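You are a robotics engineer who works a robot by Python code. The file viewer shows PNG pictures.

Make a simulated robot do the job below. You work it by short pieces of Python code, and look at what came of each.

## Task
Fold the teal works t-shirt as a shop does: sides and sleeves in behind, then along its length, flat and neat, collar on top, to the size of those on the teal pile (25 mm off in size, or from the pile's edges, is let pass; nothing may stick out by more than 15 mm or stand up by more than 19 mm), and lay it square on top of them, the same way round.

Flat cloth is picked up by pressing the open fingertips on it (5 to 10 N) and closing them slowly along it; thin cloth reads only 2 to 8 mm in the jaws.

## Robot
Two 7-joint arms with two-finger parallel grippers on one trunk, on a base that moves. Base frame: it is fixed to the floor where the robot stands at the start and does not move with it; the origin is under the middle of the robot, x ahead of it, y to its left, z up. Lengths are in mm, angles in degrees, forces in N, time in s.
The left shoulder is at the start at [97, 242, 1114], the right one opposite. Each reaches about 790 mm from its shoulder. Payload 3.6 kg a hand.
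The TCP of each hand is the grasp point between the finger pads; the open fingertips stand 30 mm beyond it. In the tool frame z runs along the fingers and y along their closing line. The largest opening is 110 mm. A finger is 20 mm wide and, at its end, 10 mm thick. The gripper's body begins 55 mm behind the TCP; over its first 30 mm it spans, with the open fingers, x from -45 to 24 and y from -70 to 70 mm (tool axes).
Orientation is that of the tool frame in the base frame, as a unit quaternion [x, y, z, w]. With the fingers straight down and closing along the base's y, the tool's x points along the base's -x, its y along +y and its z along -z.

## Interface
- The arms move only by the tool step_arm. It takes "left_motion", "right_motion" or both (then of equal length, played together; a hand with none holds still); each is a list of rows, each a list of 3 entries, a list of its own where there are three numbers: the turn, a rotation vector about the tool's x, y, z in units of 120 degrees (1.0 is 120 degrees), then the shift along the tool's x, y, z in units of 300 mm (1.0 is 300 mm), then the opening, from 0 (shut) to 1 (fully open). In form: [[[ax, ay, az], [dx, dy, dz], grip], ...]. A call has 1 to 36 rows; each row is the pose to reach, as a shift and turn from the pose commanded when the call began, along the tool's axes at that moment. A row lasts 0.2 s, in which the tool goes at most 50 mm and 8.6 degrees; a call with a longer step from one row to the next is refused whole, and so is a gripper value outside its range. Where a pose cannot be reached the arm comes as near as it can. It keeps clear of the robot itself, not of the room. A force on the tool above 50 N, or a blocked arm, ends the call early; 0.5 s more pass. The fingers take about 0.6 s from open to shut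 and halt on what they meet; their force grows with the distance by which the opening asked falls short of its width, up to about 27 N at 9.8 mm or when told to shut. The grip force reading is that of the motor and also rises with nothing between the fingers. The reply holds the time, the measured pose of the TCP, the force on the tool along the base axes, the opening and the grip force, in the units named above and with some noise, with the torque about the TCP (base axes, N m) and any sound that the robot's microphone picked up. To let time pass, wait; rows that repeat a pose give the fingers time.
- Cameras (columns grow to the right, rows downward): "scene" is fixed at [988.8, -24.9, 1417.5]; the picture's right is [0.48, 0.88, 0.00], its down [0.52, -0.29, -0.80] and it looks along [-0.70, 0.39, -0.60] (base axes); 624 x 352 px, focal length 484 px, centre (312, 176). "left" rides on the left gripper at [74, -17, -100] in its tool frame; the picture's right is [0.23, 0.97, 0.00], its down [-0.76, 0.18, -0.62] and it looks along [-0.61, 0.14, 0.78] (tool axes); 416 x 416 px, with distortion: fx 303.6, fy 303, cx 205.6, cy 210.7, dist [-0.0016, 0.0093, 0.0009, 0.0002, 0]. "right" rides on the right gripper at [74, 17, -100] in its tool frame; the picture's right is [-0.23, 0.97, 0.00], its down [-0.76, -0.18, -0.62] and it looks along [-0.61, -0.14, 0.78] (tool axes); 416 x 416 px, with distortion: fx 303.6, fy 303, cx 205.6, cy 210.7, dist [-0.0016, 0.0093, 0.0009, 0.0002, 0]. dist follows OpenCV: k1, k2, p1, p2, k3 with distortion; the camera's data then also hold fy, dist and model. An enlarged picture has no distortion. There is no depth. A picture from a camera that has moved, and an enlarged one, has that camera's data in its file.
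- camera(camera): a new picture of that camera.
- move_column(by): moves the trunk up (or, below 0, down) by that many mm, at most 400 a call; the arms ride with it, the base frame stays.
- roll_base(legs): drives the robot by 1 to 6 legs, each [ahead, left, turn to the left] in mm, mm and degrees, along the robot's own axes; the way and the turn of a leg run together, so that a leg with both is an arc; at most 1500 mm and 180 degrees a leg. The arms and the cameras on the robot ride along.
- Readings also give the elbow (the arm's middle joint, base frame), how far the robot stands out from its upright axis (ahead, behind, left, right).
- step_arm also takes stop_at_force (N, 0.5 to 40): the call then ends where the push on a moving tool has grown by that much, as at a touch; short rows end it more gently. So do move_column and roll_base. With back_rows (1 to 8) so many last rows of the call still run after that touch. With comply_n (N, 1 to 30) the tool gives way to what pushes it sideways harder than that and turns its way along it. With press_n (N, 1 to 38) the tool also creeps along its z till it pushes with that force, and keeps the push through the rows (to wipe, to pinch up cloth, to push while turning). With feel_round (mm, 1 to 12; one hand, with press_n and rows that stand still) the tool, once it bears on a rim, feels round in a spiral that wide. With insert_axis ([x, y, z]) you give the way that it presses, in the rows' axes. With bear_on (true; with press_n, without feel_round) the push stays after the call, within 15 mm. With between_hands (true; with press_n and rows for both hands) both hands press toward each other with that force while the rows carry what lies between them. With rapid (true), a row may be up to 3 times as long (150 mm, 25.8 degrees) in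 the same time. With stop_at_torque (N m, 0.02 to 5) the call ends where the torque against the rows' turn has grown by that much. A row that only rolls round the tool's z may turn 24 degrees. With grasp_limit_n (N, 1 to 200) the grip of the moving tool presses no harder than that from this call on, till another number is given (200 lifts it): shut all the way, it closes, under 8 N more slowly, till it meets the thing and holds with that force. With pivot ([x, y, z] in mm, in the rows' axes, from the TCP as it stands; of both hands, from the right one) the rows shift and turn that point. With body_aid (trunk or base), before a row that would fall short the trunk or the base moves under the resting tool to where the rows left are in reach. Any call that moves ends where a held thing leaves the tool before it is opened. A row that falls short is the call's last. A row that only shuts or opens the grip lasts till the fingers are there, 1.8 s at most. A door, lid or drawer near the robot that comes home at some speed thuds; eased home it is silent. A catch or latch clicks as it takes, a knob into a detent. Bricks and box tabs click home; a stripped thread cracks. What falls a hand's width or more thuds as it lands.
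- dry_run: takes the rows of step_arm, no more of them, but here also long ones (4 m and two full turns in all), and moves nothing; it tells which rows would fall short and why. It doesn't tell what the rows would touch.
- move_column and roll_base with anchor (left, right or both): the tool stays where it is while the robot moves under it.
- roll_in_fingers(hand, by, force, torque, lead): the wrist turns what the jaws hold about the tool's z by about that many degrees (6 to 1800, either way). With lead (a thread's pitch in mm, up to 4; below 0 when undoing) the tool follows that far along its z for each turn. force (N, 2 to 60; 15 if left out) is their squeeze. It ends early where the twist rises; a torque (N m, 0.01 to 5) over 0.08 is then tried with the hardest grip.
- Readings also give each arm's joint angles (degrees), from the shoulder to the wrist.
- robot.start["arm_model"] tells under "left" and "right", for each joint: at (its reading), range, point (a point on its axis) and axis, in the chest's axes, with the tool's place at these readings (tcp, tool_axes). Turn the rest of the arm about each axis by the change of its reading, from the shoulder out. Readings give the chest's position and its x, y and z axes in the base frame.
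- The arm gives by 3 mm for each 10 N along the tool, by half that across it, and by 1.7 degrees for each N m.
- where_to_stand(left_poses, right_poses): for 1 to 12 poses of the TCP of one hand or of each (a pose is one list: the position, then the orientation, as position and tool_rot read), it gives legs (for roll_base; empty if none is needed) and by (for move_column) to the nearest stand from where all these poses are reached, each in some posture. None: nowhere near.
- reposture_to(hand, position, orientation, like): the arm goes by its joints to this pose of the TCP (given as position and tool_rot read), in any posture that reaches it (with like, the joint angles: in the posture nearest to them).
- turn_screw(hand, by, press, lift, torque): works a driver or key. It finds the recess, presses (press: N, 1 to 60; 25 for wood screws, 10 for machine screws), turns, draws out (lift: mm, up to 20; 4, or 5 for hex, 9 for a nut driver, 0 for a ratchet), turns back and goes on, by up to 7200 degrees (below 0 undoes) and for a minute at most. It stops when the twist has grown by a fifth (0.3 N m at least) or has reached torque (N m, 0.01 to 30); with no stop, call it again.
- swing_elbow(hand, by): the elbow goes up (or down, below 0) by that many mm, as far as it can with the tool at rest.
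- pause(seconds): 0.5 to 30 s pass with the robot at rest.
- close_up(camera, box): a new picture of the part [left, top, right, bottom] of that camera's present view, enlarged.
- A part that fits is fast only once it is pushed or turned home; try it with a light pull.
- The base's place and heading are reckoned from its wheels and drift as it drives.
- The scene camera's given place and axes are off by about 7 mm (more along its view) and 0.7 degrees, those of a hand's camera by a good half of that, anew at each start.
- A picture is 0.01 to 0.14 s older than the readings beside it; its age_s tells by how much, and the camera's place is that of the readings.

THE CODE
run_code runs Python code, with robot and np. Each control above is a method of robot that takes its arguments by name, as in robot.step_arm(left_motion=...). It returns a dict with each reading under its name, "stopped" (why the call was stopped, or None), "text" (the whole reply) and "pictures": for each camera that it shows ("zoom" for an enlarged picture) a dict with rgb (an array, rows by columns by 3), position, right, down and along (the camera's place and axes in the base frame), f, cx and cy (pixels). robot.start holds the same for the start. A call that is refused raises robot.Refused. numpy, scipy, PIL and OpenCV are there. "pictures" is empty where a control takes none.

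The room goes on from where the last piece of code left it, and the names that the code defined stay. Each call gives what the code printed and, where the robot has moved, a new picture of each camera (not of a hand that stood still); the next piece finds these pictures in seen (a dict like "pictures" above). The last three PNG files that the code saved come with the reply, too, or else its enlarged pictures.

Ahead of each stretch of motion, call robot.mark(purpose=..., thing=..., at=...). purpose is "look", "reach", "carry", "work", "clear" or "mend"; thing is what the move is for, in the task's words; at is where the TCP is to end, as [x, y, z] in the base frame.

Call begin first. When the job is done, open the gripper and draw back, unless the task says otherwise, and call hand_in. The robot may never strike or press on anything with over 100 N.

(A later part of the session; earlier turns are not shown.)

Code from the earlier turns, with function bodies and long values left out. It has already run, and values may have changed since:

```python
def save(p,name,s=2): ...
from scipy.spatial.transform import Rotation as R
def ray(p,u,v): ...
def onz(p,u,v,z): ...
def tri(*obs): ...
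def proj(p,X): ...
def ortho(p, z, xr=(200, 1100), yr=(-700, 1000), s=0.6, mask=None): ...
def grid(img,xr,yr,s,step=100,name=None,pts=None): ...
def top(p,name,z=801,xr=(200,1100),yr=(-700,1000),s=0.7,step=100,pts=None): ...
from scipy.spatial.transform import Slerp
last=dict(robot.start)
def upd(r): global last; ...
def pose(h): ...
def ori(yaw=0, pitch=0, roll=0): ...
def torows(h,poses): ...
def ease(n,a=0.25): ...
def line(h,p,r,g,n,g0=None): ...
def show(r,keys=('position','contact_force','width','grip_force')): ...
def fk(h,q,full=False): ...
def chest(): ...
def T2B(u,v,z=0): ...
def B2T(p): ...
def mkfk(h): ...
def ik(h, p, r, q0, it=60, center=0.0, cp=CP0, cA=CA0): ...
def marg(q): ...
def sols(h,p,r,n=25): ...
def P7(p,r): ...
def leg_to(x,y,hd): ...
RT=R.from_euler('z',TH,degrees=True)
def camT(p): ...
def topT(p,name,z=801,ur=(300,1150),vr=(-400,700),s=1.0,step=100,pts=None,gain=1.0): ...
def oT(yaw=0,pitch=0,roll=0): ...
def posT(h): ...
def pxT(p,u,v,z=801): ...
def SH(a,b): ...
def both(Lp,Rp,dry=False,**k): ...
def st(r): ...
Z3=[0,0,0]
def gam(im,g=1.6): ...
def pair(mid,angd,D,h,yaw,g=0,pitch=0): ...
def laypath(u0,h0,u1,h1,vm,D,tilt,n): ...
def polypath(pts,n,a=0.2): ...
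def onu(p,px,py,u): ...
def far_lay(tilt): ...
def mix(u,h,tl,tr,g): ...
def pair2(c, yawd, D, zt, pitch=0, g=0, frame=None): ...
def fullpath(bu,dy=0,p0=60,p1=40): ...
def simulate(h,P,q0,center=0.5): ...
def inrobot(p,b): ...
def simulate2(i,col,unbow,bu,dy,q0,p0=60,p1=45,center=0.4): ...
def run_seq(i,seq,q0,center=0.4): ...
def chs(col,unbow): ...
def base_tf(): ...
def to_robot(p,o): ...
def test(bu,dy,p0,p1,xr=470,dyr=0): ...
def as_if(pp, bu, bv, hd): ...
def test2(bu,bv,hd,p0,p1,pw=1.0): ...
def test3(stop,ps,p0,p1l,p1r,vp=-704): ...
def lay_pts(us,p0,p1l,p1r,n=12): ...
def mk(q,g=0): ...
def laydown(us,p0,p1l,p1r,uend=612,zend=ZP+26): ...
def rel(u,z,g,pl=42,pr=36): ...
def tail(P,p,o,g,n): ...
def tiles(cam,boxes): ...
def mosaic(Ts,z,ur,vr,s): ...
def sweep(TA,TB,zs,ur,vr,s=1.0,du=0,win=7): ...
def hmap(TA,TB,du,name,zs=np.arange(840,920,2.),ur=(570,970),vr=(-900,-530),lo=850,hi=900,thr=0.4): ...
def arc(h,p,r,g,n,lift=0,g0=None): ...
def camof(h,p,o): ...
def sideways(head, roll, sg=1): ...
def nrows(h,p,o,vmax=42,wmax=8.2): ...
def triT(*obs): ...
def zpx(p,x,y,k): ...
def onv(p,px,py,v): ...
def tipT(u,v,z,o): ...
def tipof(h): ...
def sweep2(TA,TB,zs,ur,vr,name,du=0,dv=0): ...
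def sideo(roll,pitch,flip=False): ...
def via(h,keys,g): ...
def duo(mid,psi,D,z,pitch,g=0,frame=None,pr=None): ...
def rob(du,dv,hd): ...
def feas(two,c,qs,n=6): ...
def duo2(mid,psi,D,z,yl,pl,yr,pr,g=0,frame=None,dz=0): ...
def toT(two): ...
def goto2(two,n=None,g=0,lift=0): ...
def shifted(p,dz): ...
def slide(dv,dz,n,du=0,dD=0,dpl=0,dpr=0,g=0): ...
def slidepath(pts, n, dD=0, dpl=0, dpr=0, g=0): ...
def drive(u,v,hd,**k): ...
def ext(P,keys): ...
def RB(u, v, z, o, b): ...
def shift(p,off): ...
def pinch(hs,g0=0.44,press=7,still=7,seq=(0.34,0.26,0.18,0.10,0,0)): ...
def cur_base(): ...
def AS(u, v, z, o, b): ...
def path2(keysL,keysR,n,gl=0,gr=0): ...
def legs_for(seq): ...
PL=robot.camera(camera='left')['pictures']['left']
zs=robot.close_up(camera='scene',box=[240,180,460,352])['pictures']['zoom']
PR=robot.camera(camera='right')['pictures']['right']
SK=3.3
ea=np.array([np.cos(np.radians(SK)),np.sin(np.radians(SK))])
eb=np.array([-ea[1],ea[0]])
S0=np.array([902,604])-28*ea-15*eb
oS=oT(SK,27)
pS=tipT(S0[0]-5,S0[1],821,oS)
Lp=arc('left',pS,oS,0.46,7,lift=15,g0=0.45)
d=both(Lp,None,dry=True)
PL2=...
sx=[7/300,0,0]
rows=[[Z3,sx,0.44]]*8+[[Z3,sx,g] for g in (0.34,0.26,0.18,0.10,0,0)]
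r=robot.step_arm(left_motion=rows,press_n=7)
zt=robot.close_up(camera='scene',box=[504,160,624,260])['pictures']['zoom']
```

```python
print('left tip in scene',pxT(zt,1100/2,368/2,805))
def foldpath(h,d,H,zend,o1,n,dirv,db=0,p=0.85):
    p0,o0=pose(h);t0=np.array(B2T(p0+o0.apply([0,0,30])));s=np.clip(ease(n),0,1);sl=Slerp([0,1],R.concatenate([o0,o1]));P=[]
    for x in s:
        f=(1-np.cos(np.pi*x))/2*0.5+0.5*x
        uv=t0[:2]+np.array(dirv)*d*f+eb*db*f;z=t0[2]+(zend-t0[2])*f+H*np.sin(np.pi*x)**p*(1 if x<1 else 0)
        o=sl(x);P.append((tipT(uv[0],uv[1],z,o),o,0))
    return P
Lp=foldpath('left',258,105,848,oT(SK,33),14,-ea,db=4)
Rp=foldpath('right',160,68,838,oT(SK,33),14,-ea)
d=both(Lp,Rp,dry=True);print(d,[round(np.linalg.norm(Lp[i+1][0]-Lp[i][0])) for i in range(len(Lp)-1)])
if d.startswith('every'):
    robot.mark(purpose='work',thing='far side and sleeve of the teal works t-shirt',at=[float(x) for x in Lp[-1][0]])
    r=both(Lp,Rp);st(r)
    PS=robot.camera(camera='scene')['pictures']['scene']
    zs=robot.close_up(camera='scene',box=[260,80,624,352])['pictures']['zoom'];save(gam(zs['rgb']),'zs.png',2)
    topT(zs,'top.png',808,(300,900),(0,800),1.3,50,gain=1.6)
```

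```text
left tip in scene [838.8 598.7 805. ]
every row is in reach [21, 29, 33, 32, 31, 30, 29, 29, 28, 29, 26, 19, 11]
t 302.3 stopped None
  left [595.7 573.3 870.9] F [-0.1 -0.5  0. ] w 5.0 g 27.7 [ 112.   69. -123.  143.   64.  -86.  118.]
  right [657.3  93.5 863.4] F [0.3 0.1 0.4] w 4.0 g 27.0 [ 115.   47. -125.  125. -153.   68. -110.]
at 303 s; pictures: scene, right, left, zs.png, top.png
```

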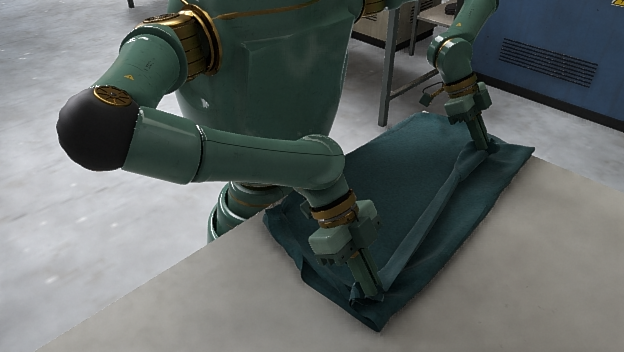

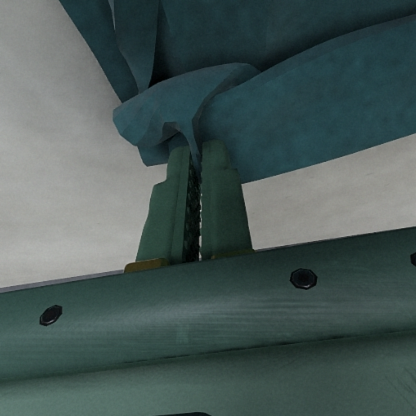

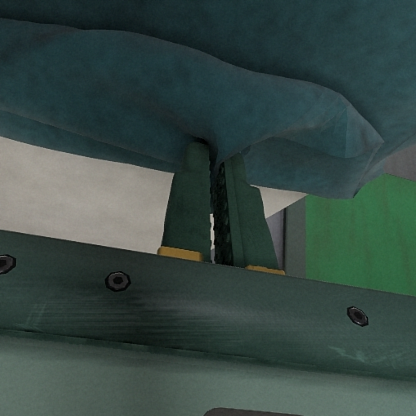

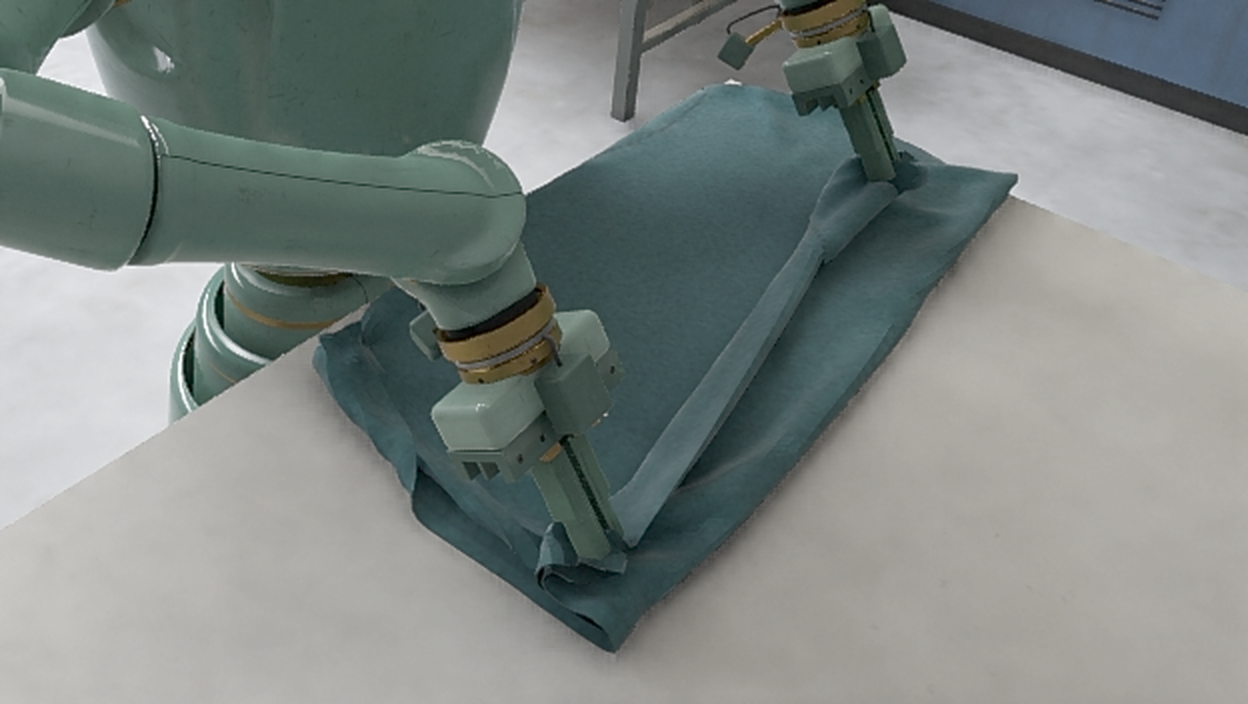

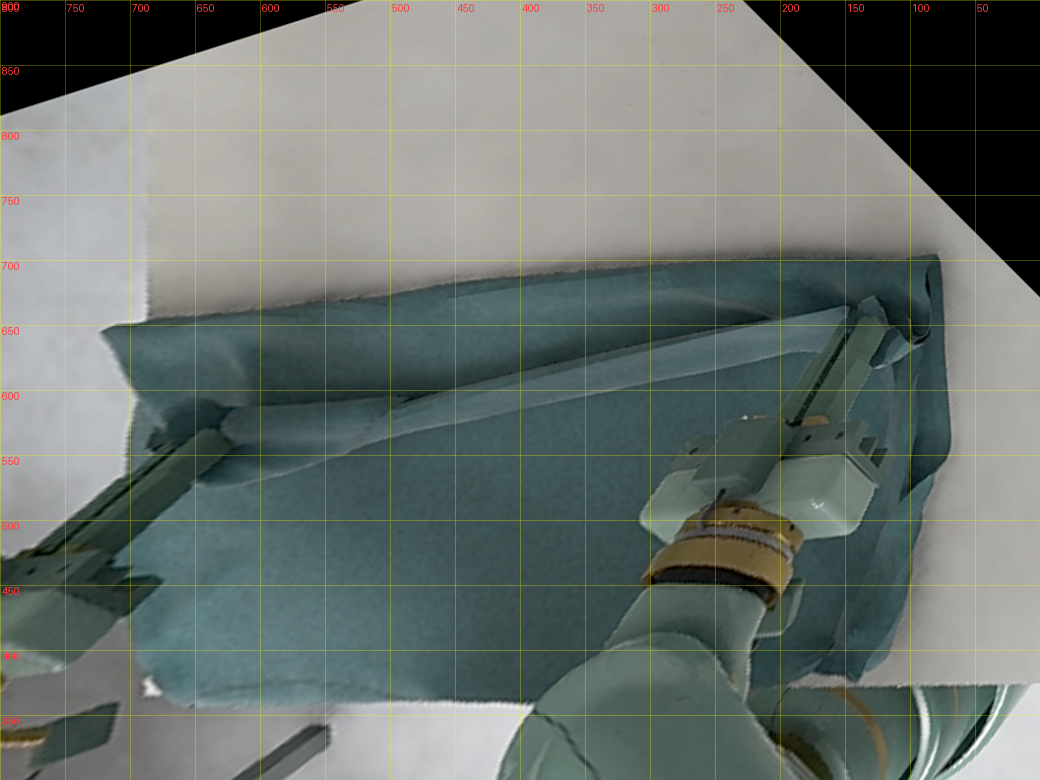

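```python
def apath(h,a0,keys,n,o1=None):
    # keys: (a, height over table, db) ; a0 = present a of the pad
    p0,o0=pose(h);t0=np.array(B2T(p0+o0.apply([0,0,30])))
    pts=[t0]+[np.array([*(t0[:2]+ea*(k[0]-a0)+eb*k[2]),802+k[1]]) for k in keys]
    from scipy.interpolate import PchipInterpolator
    ts=np.linspace(0,1,len(pts));s=np.clip(ease(n),0,1);pp=PchipInterpolator(ts,np.array(pts))(s)
    sl=Slerp([0,1],R.concatenate([o0,o1 if o1 is not None else o0]))
    return [(tipT(*pp[i],sl(s[i])),sl(s[i]),0) for i in range(n)]
Lp=apath('left',26,[(115,90,3),(210,88,6),(160,98,8),(104,84,9)],16,oT(SK,35))
Rp=apath('right',73,[(128,54,2),(183,52,3),(158,58,4),(126,52,4)],16,oT(SK,35))
d=both(Lp,Rp,dry=True);print(d,[round(np.linalg.norm(Lp[i+1][0]-Lp[i][0])) for i in range(len(Lp)-1)])
if d.startswith('every'):
    robot.mark(purpose='mend',thing='far side and sleeve of the teal works t-shirt',at=[float(x) for x in Lp[-1][0]])
    r=both(Lp,Rp);st(r)
    zs=robot.close_up(camera='scene',box=[260,80,624,352])['pictures']['zoom'];save(gam(zs['rgb']),'zs.png',2)
    topT(zs,'top.png',808,(300,900),(0,800),1.3,50,gain=1.6)
```

```text
every row is in reach [17, 25, 30, 29, 37, 35, 16, 8, 19, 20, 17, 17, 14, 10, 5]
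t 308.7 stopped None
  left [672.2 587.2 910.7] F [-0.1 -0.9 -0.2] w 5.0 g 26.4 [ 115.   67. -116.  131.   70.  -79.  104.]
  right [709.5  99.8 878.4] F [0.1 0.3 0.1] w 4.0 g 26.7 [ 114.   43. -122.  114. -147.   64. -114.]
at 309 s; pictures: scene, right, left, zs.png, top.png
```

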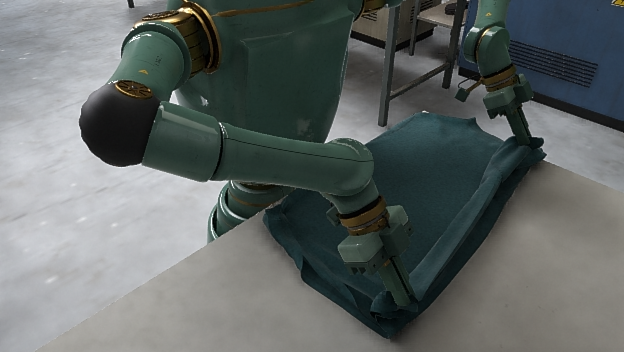

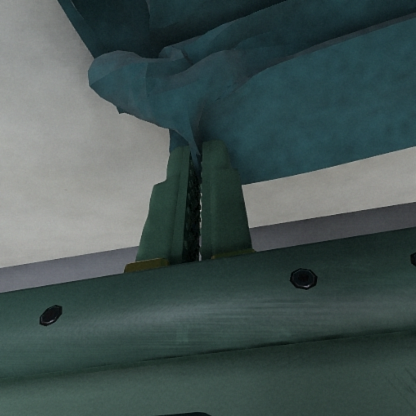

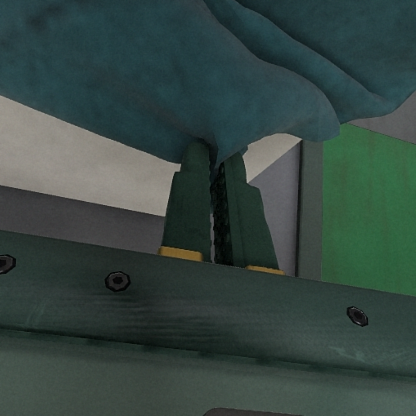

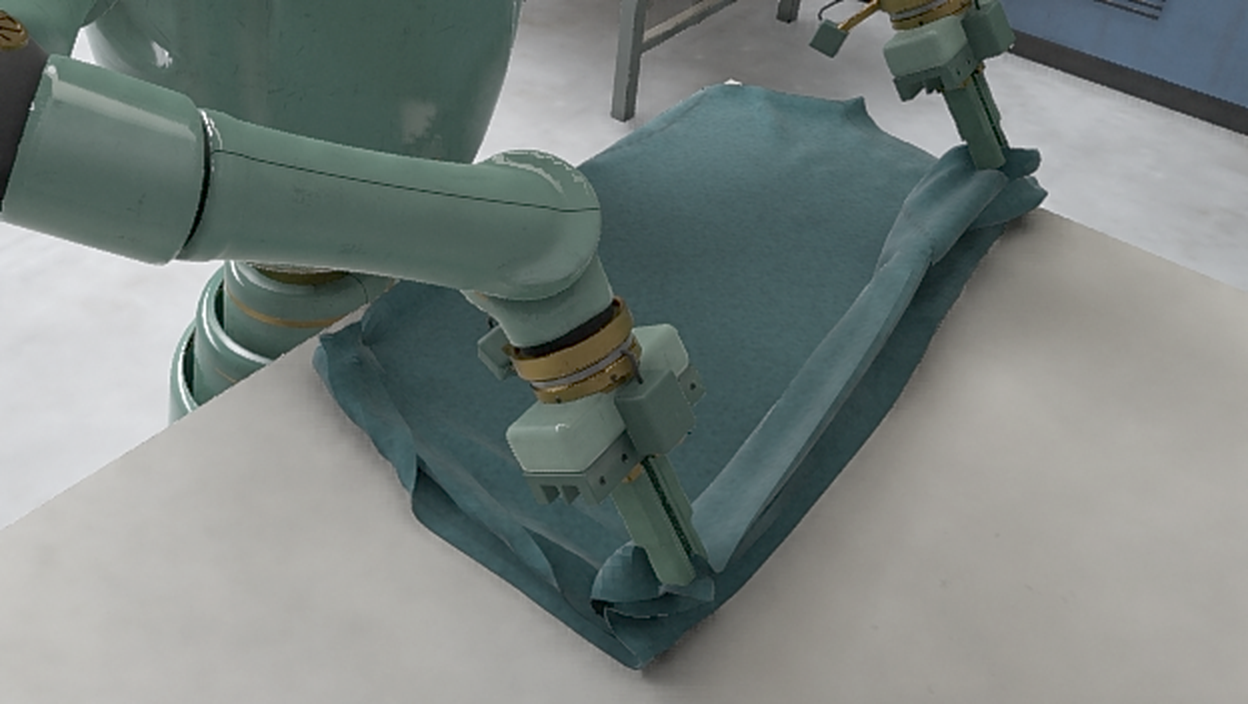

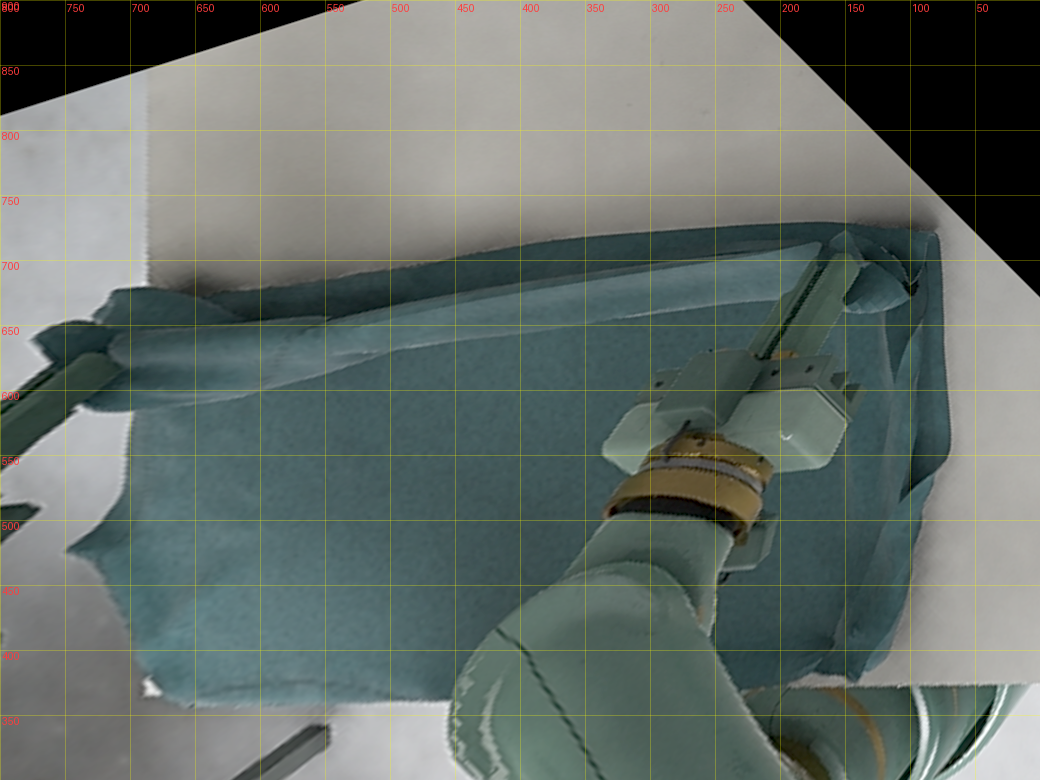

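```python
pl,ol=pose('left');pr,or_=pose('right')
dv=lambda a,z:T2B(*(ea*a),z)
Lp=[(pl+dv(-3,0),ol,0.25),(pl+dv(-8,0),ol,0.45),(pl+dv(-16,0),ol,0.45),(pl+dv(-26,0),ol,0.45)]
Rp=[(pr+dv(-3,0),or_,0.25),(pr+dv(-8,0),or_,0.45),(pr+dv(-16,0),or_,0.45),(pr+dv(-26,0),or_,0.45)]
robot.mark(purpose='clear',thing='far side and sleeve of the teal works t-shirt',at=[float(x) for x in Lp[-1][0]])
r=both(Lp,Rp);st(r)
zs=robot.close_up(camera='scene',box=[260,80,624,352])['pictures']['zoom'];save(gam(zs['rgb']),'zs.png',2)
topT(zs,'top.png',808,(300,900),(0,800),1.3,50,gain=1.6)
```

```text
t 310.1 stopped None
  left [646.2 586.1 910.7] F [ 0.  -0.3  0. ] w 49.0 g 0.1 [ 115.   70. -117.  136.   70.  -82.  107.]
  right [683.5  98.5 878.4] F [ 0.1 -0.1  0.2] w 49.7 g 0.1 [ 115.   45. -123.  120. -151.   67. -111.]
at 310 s; pictures: scene, right, left, zs.png, top.png
```

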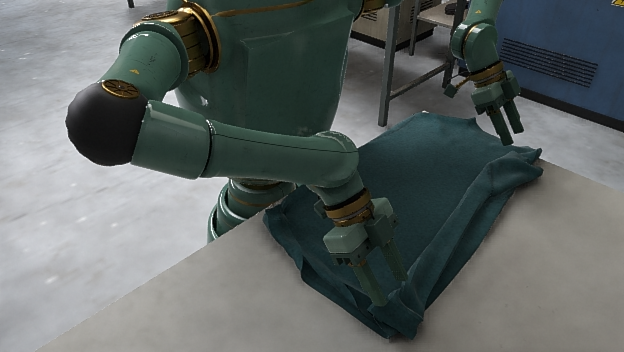

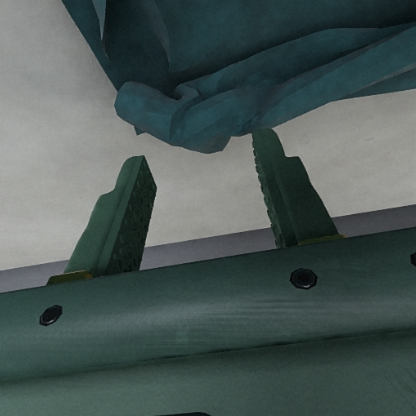

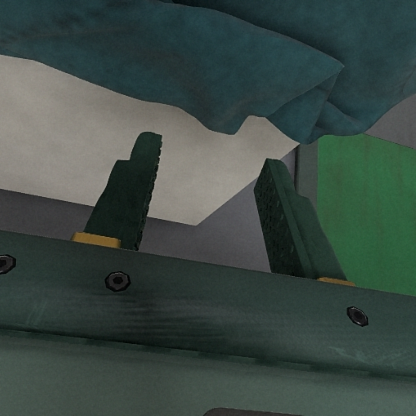

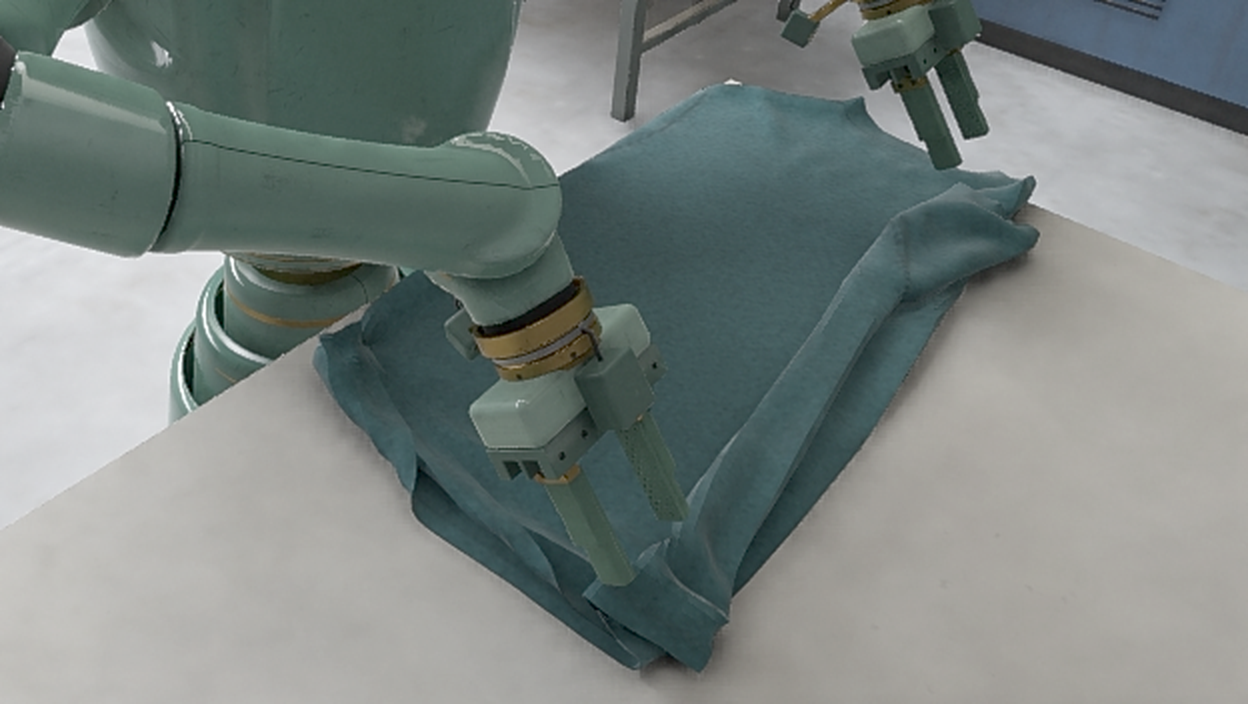

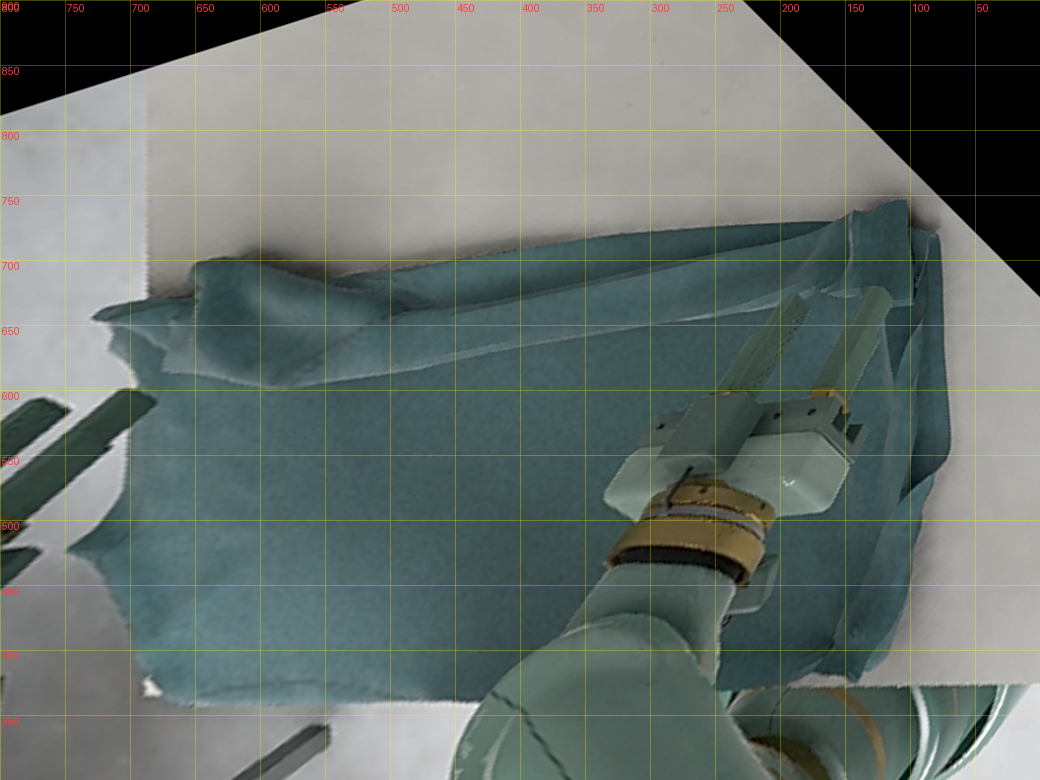

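```python
PL=seen['left'];PR=seen['right']
z1=robot.close_up(camera='scene',box=[340,260,460,350])['pictures']['zoom'];save(gam(z1['rgb']),'z1.png',2)
z2=robot.close_up(camera='scene',box=[450,115,570,205])['pictures']['zoom'];save(gam(z2['rgb']),'z2.png',2)
im=np.hstack([gam(PL['rgb']),gam(PR['rgb'])]);save(im,'h.png',2)
def ftips(h):
    p,o=pose(h);w=last[h+'_width']
    return [np.round(B2T(p+o.apply([0,s*(w/2+5),30])),1) for s in (1,-1)]
print(ftips('left'),ftips('right'))
```

```text
[array([661.9, 616.5, 886.3]), array([665.2, 557.6, 886.2])] [array([699. , 129.3, 853.8]), array([702.3,  69.7, 853.7])]
at 310 s; pictures: z1.png, z2.png, h.png
```

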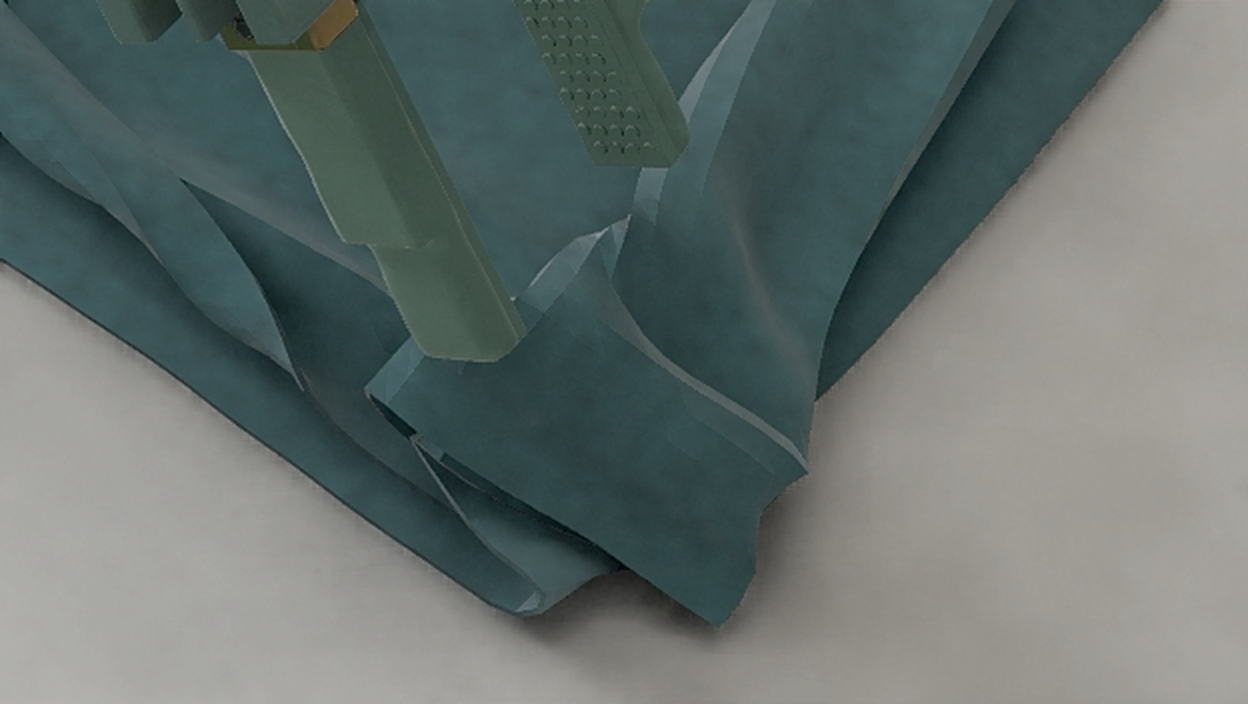

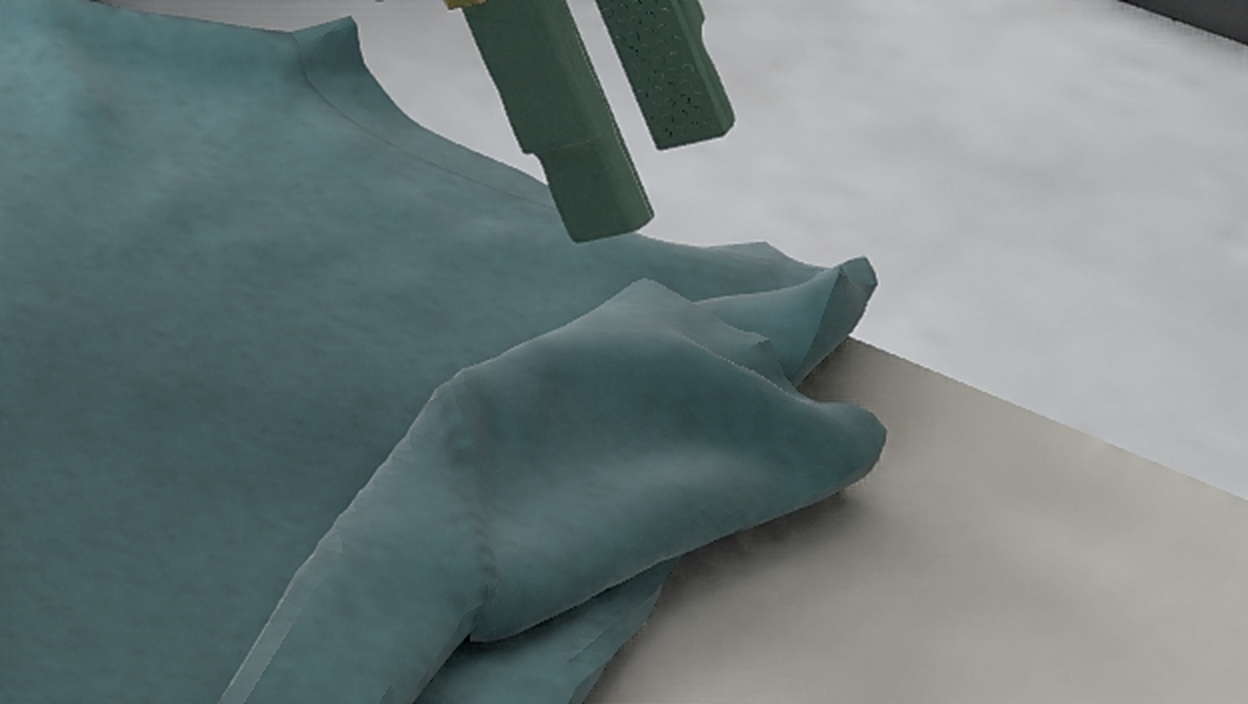

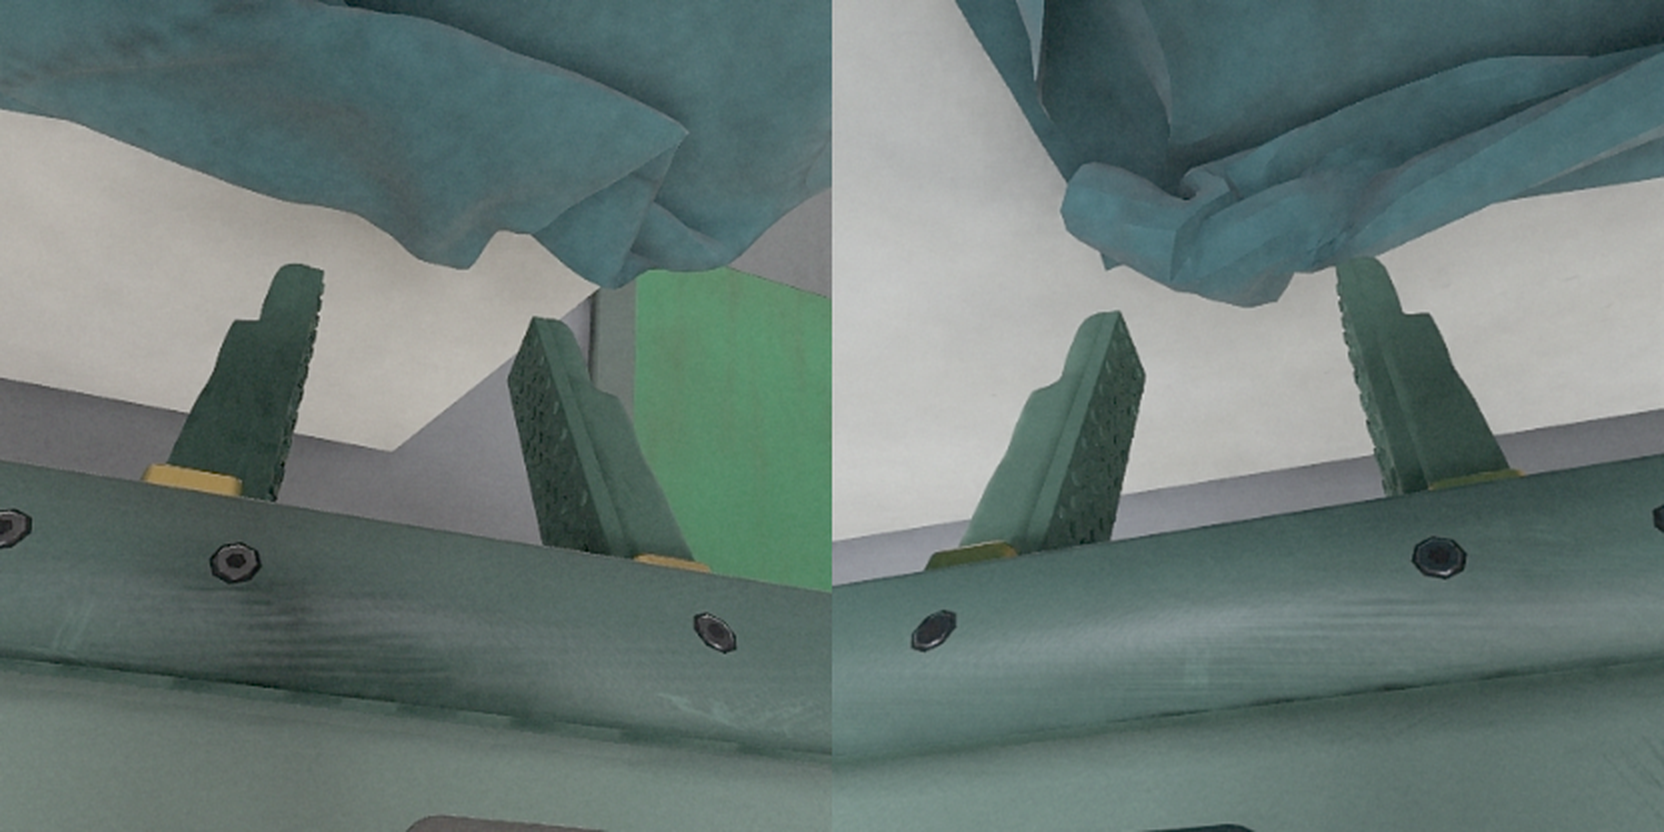

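```python
fl,fr=ftips('left'),ftips('right')
oRr=[fr[1]-np.array(pxT(z1,478/2,350/2,fr[1][2])),fr[0]-np.array(pxT(z1,645/2,152/2,fr[0][2]))]
oLl=[fl[1]-np.array(pxT(z2,613/2,228/2,fl[1][2])),fl[0]-np.array(pxT(z2,697/2,133/2,fl[0][2]))]
print(oRr,oLl)
offR=np.mean(oRr,0);offL=np.mean(oLl,0)
s1=shift(z1,offR);s2=shift(z2,offL)
for nm,a,b in [('corner',(720,626),(1250-832,305)),('U hem',(366,388),(1068-832,190)),('fold hem',(530,614),(1107-832,268))]:
    print(nm,triT((s1,a[0]/2,a[1]/2),(PR,b[0]/2,b[1]/2)))
for nm,a,b in [('sl tip',(885,432),(465,268)),('sl U',(645,280),(688,133)),('shoulder fold',(865,258),(615,288)),('collar',(765,243),(735,260))]:
    print(nm,triT((s2,a[0]/2,a[1]/2),(PL,b[0]/2,b[1]/2)))
print('armpit',pxT(s2,470/2,640/2,822),'ridge end',pxT(s1,807/2,470/2,825))
```

```text
[array([  6.3, -20. ,   0. ]), array([  9.7, -20.6,   0. ])] [array([24. , -7.2,  0. ]), array([27.1, -7.9,  0. ])]
corner (array([757.7,  90.9, 811.6]), [9.2, 9.2])
U hem (array([679.6,  67. , 821.8]), [2.1, 2.1])
fold hem (array([729.4,  57.7, 810.4]), [0.7, 0.7])
sl tip (array([730.1, 616.4, 822.7]), [0.7, 0.7])
sl U (array([646.5, 651.8, 816.2]), [0.0, 0.0])
shoulder fold (array([697.2, 663. , 838.9]), [3.3, 3.3])
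collar (array([667.7, 682.5, 829.8]), [5.5, 5.5])
armpit [695.2 459.1 822. ] ridge end [752.4 110.9 825. ]
at 310 s; pictures: none, as the robot has not moved
```

```python
oX=oT(-90+SK,0)
tl=(tipT(716,612,858,oX),oX);tr=(tipT(746,94,850,oX),oX)
n=max(nrows('left',*tl),nrows('right',*tr))+3
Lp=arc('left',tl[0],tl[1],0.42,n,lift=15,g0=0.45);Rp=arc('right',tr[0],tr[1],0.38,n,lift=20,g0=0.45)
d=both(Lp,Rp,dry=True);print(n,d)
if d.startswith('every'):
    robot.mark(purpose='mend',thing='far side and sleeve of the teal works t-shirt',at=[float(x) for x in tl[0]])
    r=both(Lp,Rp);st(r)
    PL2=robot.camera(camera='left')['pictures']['left'];PR2=robot.camera(camera='right')['pictures']['right']
    im=np.hstack([gam(PL2['rgb']),gam(PR2['rgb'])]);save(im,'h.png',2)
```

```text
19 every row is in reach
t 314.3 stopped None
  left [716.1 611.6 888.2] F [-0.1 -0.3  0.2] w 46.1 g 0.0 [ 114.   52. -114.   92.  123.  -90.  -19.]
  right [745.8  94.8 879.8] F [-0.2  0.3  0. ] w 43.6 g 0.0 [ 106.   30. -104.   76. -112.   94.  -79.]
at 314 s; pictures: scene, right, left, h.png
```

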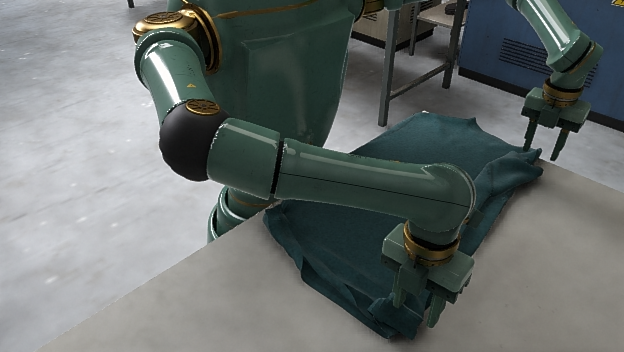

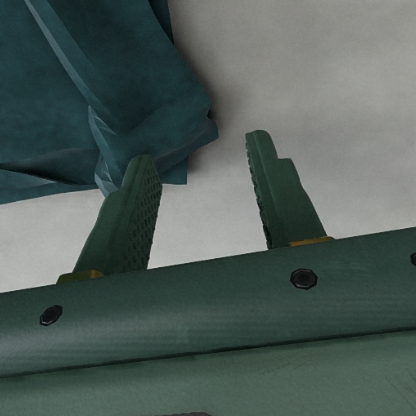

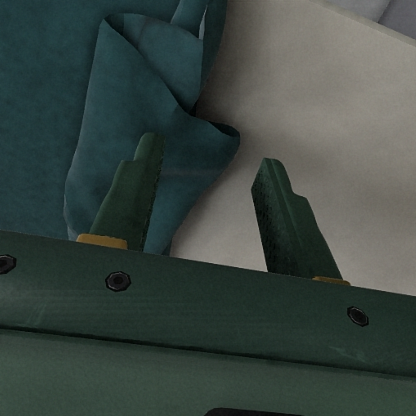

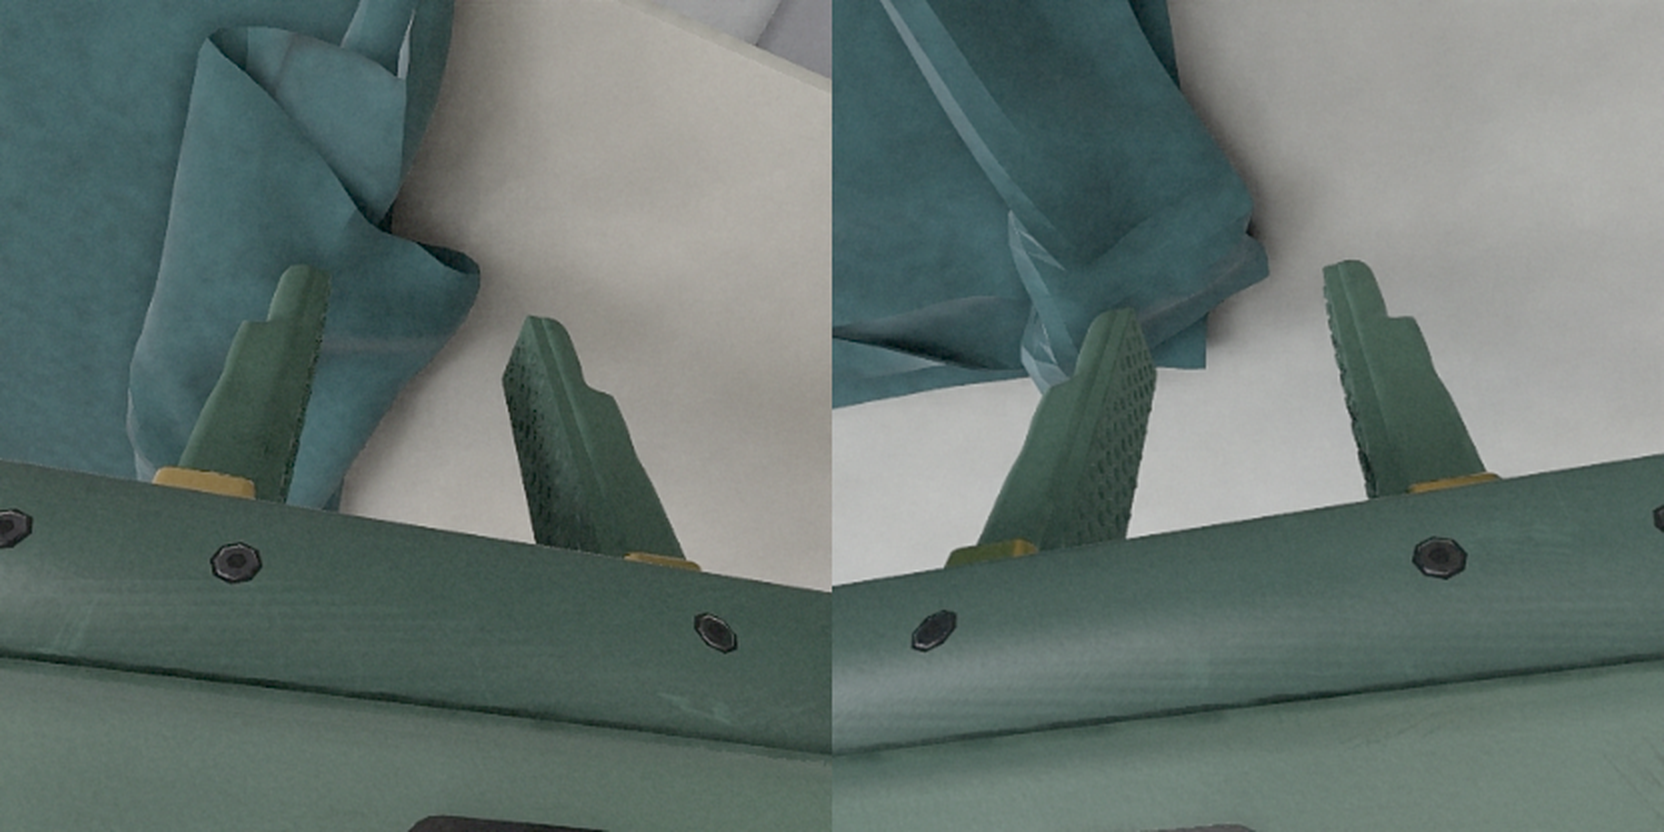

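```python
print('sl tip',triT((PL,465/2,268/2),(PL2,478/2,268/2)),triT((s2,885/2,432/2),(PL2,478/2,268/2)))
print('sl U',triT((PL,688/2,133/2),(PL2,205/2,42/2)))
print('notch',triT((PL,500/2,231/2),(PL2,385/2,230/2)))
print('corner',triT((s1,720/2,626/2),(PR2,(1268-832)/2,272/2)))
print('ridge end',triT((s1,807/2,470/2),(PR2,(1252-832)/2,208/2)))
print('fold hem',triT((PR,(1107-832)/2,268/2),(PR2,(1206-832)/2,368/2)))
print('fold mid',pxT(PR2,(1182-832)/2,90/2,810),pxT(PL2,345/2,490/2,810),pxT(PL2,392/2,215/2,812),pxT(PL2,452/2,10/2,815))
```

```text
sl tip (array([733.3, 616.5, 820.4]), [0.6, 0.6]) (array([731.6, 616.9, 823.6]), [1.3, 1.3])
sl U (array([649.3, 651.5, 814.4]), [2.0, 2.0])
notch (array([704.2, 619.8, 820.6]), [0.4, 0.4])
corner (array([752.8,  86.6, 802. ]), [0.6, 0.6])
ridge end (array([751.2, 113.8, 821. ]), [0.2, 0.2])
fold hem (array([727. ,  58.7, 810.9]), [1.2, 1.2])
fold mid [738.6 142.2 810. ] [717.7 504.8 810. ] [705.8 621.  812. ] [706.3 673.2 815. ]
at 314 s; pictures: none, as the robot has not moved
```

```python
pl1=tipT(719,607,813,oX);pr1=tipT(742,108,811,oX)
Lp=line('left',pl1,oX,0.38,4,0.42);Rp=line('right',pr1,oX,0.35,4,0.38)
for g in (0.28,0.2,0.12,0,0): Lp.append((pl1,oX,g));Rp.append((pr1,oX,g))
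r=both(Lp,Rp);st(r)
z1=robot.close_up(camera='scene',box=[340,260,460,350])['pictures']['zoom']
z2=robot.close_up(camera='scene',box=[450,115,570,205])['pictures']['zoom']
save(np.hstack([gam(z1['rgb']),gam(z2['rgb'])]),'z.png',1.4)
```

```text
t 331.1 stopped None
  left [718.8 607.4 842.7] F [-0.2 -0.8  0.9] w 4.3 g 5.9 [ 109.   50. -115.   90.  118.  -83.  -21.]
  right [741.9 108.  841. ] F [0.  0.1 0.1] w 0.0 g 20.9 [ 101.   28. -104.   75. -114.   90.  -76.]
at 331 s; pictures: scene, right, left, z.png
```

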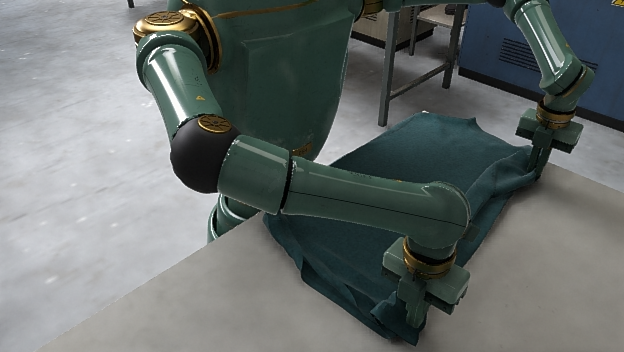

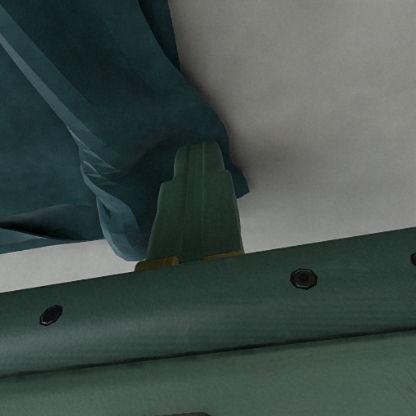

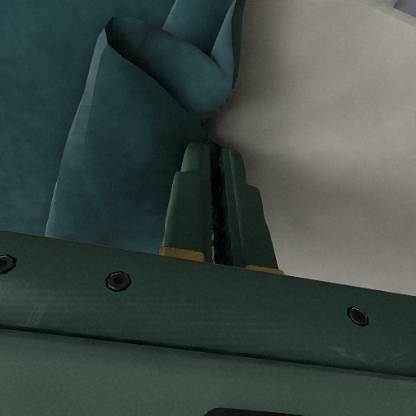

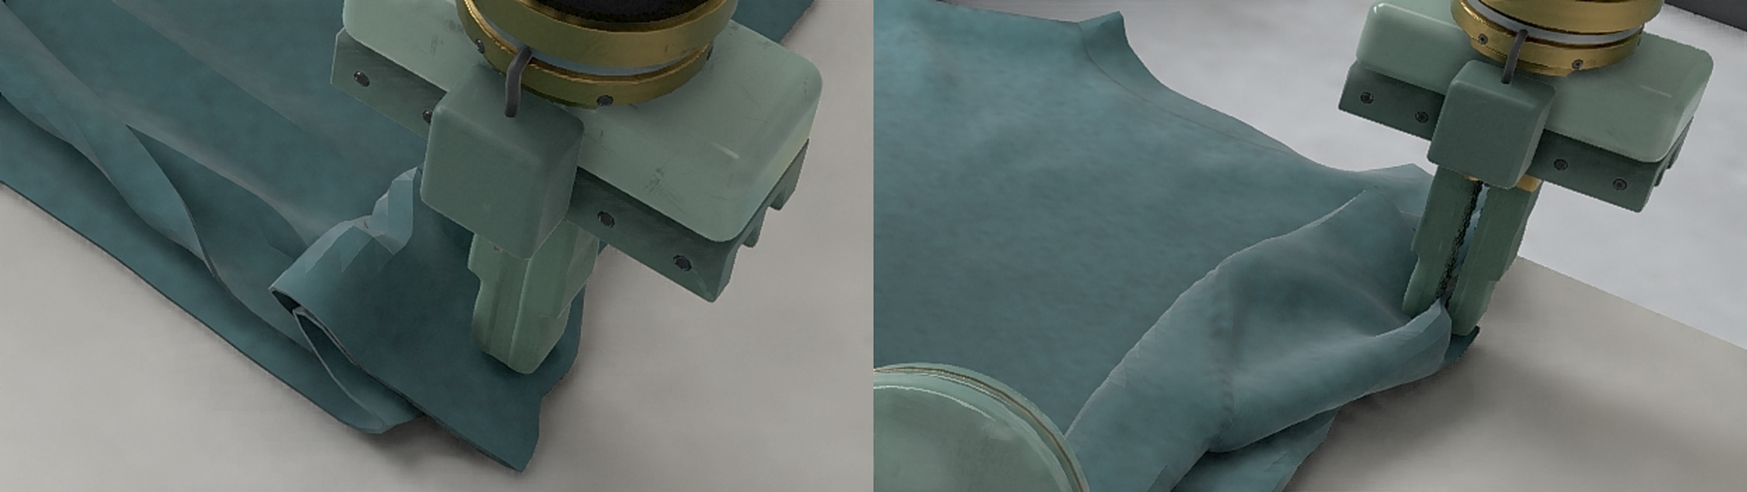

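```python
PR3=seen['right']
print(pxT(PR3,249,191,803),pxT(PR3,229,141,808),pxT(PR3,180,70,810), pxT(shift(z1,offR),523/1.4,470/1.4,803))
def tiltU(o,deg):  # lean the fingers toward +ea by deg
    ax=T2B(eb[0],eb[1],0);return R.from_rotvec(-np.radians(deg)*ax)*o
oY=tiltU(oX,-7);print(RT.inv().apply(oY.apply([0,0,1])))
```

```text
[762.   82.7 803. ] [754.8 117.  808. ] [739.2 152.4 810. ] [762.9  81.6 803. ]
[-0.12166726 -0.00701529 -0.99254615]
at 331 s; pictures: none, as the robot has not moved
```

```python
pr,or_=pose('right')
Rp=[(pr+np.array([0,0,10]),or_,0.12),(tipT(745,100,824,oY),oY,0.37),(tipT(747,98,817,oY),oY,0.37),(tipT(747,98,809,oY),oY,0.37)]
r=both(None,Rp);st(r)
pinch(['right'],g0=0.37,press=5,still=7,seq=(0.29,0.22,0.15,0.08,0,0));print(tipof('right'))
z1=robot.close_up(camera='scene',box=[340,260,460,350])['pictures']['zoom'];save(gam(z1['rgb']),'z.png',1.5)
```

```text
t 332.3 stopped None
  left [718.9 607.4 842.7] F [-0.2 -0.6  1. ] w 4.3 g 6.0 [ 109.   50. -115.   90.  118.  -83.  -21.]
  right [750.5  97.9 838.5] F [0.1 0.2 0.2] w 40.0 g 0.0 [ 101.   23. -106.   62. -108.   96.  -88.]
t 336.5 stopped None
  left [718.7 607.5 842.7] F [-0.1 -0.7  0.8] w 4.3 g 6.0 [ 109.   50. -115.   90.  118.  -83.  -21.]
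  right [749.8  97.9 831.6] F [0.2 0.8 4.3] w 2.5 g 27.2 [ 100.   23. -106.   62. -108.   96.  -88.]
[746.1  97.7 801.8]
at 336 s; pictures: scene, right, z.png
```

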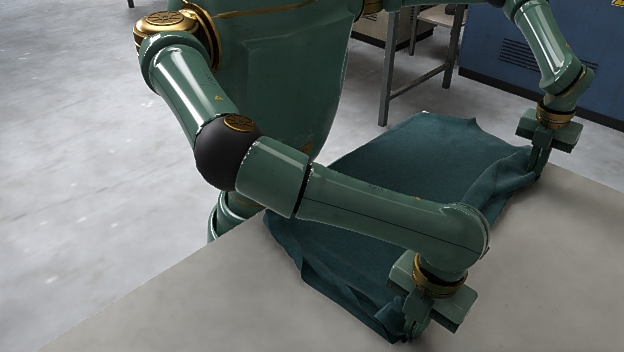

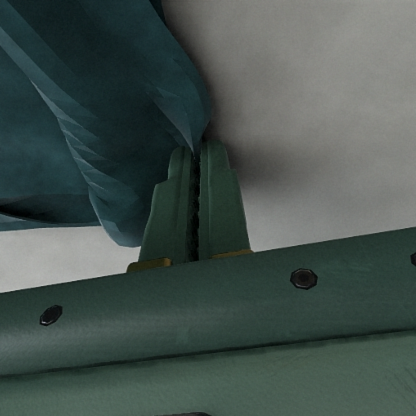

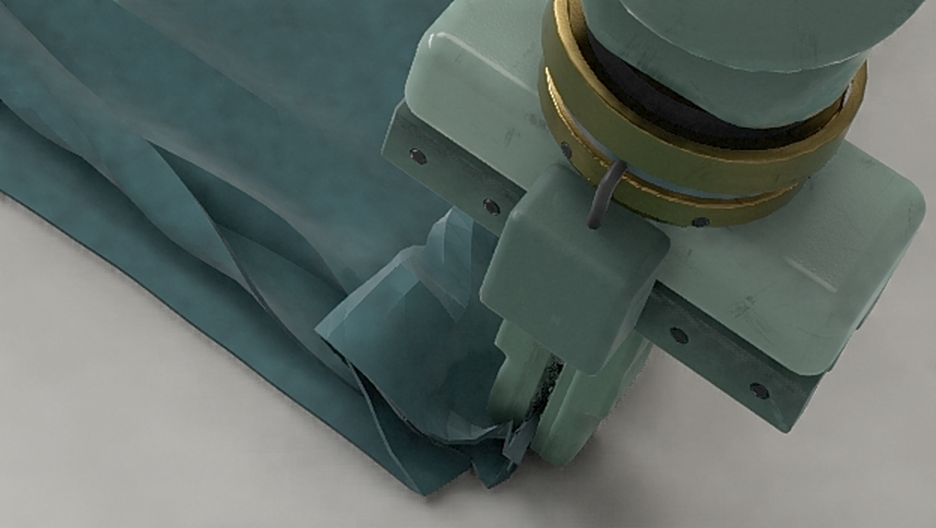

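```python
oZ=tiltU(oX,10)
Lp=apath('left',146,[(135,75,2),(100,122,5),(48,98,8),(12,40,8)],14,oZ)
Rp=apath('right',148,[(140,40,-5),(120,64,-12),(92,52,-18),(74,24,-20)],14,oZ)
d=both(Lp,Rp,dry=True);print(d,[round(np.linalg.norm(Lp[i+1][0]-Lp[i][0])) for i in range(len(Lp)-1)])
if d.startswith('every'):
    robot.mark(purpose='work',thing='far side and sleeve of the teal works t-shirt',at=[float(x) for x in Lp[-1][0]])
    r=both(Lp,Rp);st(r)
    zs=robot.close_up(camera='scene',box=[260,80,624,352])['pictures']['zoom'];save(gam(zs['rgb']),'zs.png',2)
    topT(zs,'top.png',808,(300,900),(0,800),1.3,50,gain=1.6)
```

```text
every row is in reach [14, 20, 22, 23, 24, 18, 19, 23, 21, 22, 21, 15, 7]
t 339.7 stopped None
  left [578.9 608.  871.2] F [-0.2 -0.7  0. ] w 4.3 g 5.8 [ 118.   73. -120.  133.   98.  -86.    3.]
  right [667.8  73.  853.8] F [0.2 0.1 0.1] w 2.5 g 27.1 [ 104.   47. -105.  107. -126.   83.  -57.]
at 340 s; pictures: scene, right, left, zs.png, top.png
```

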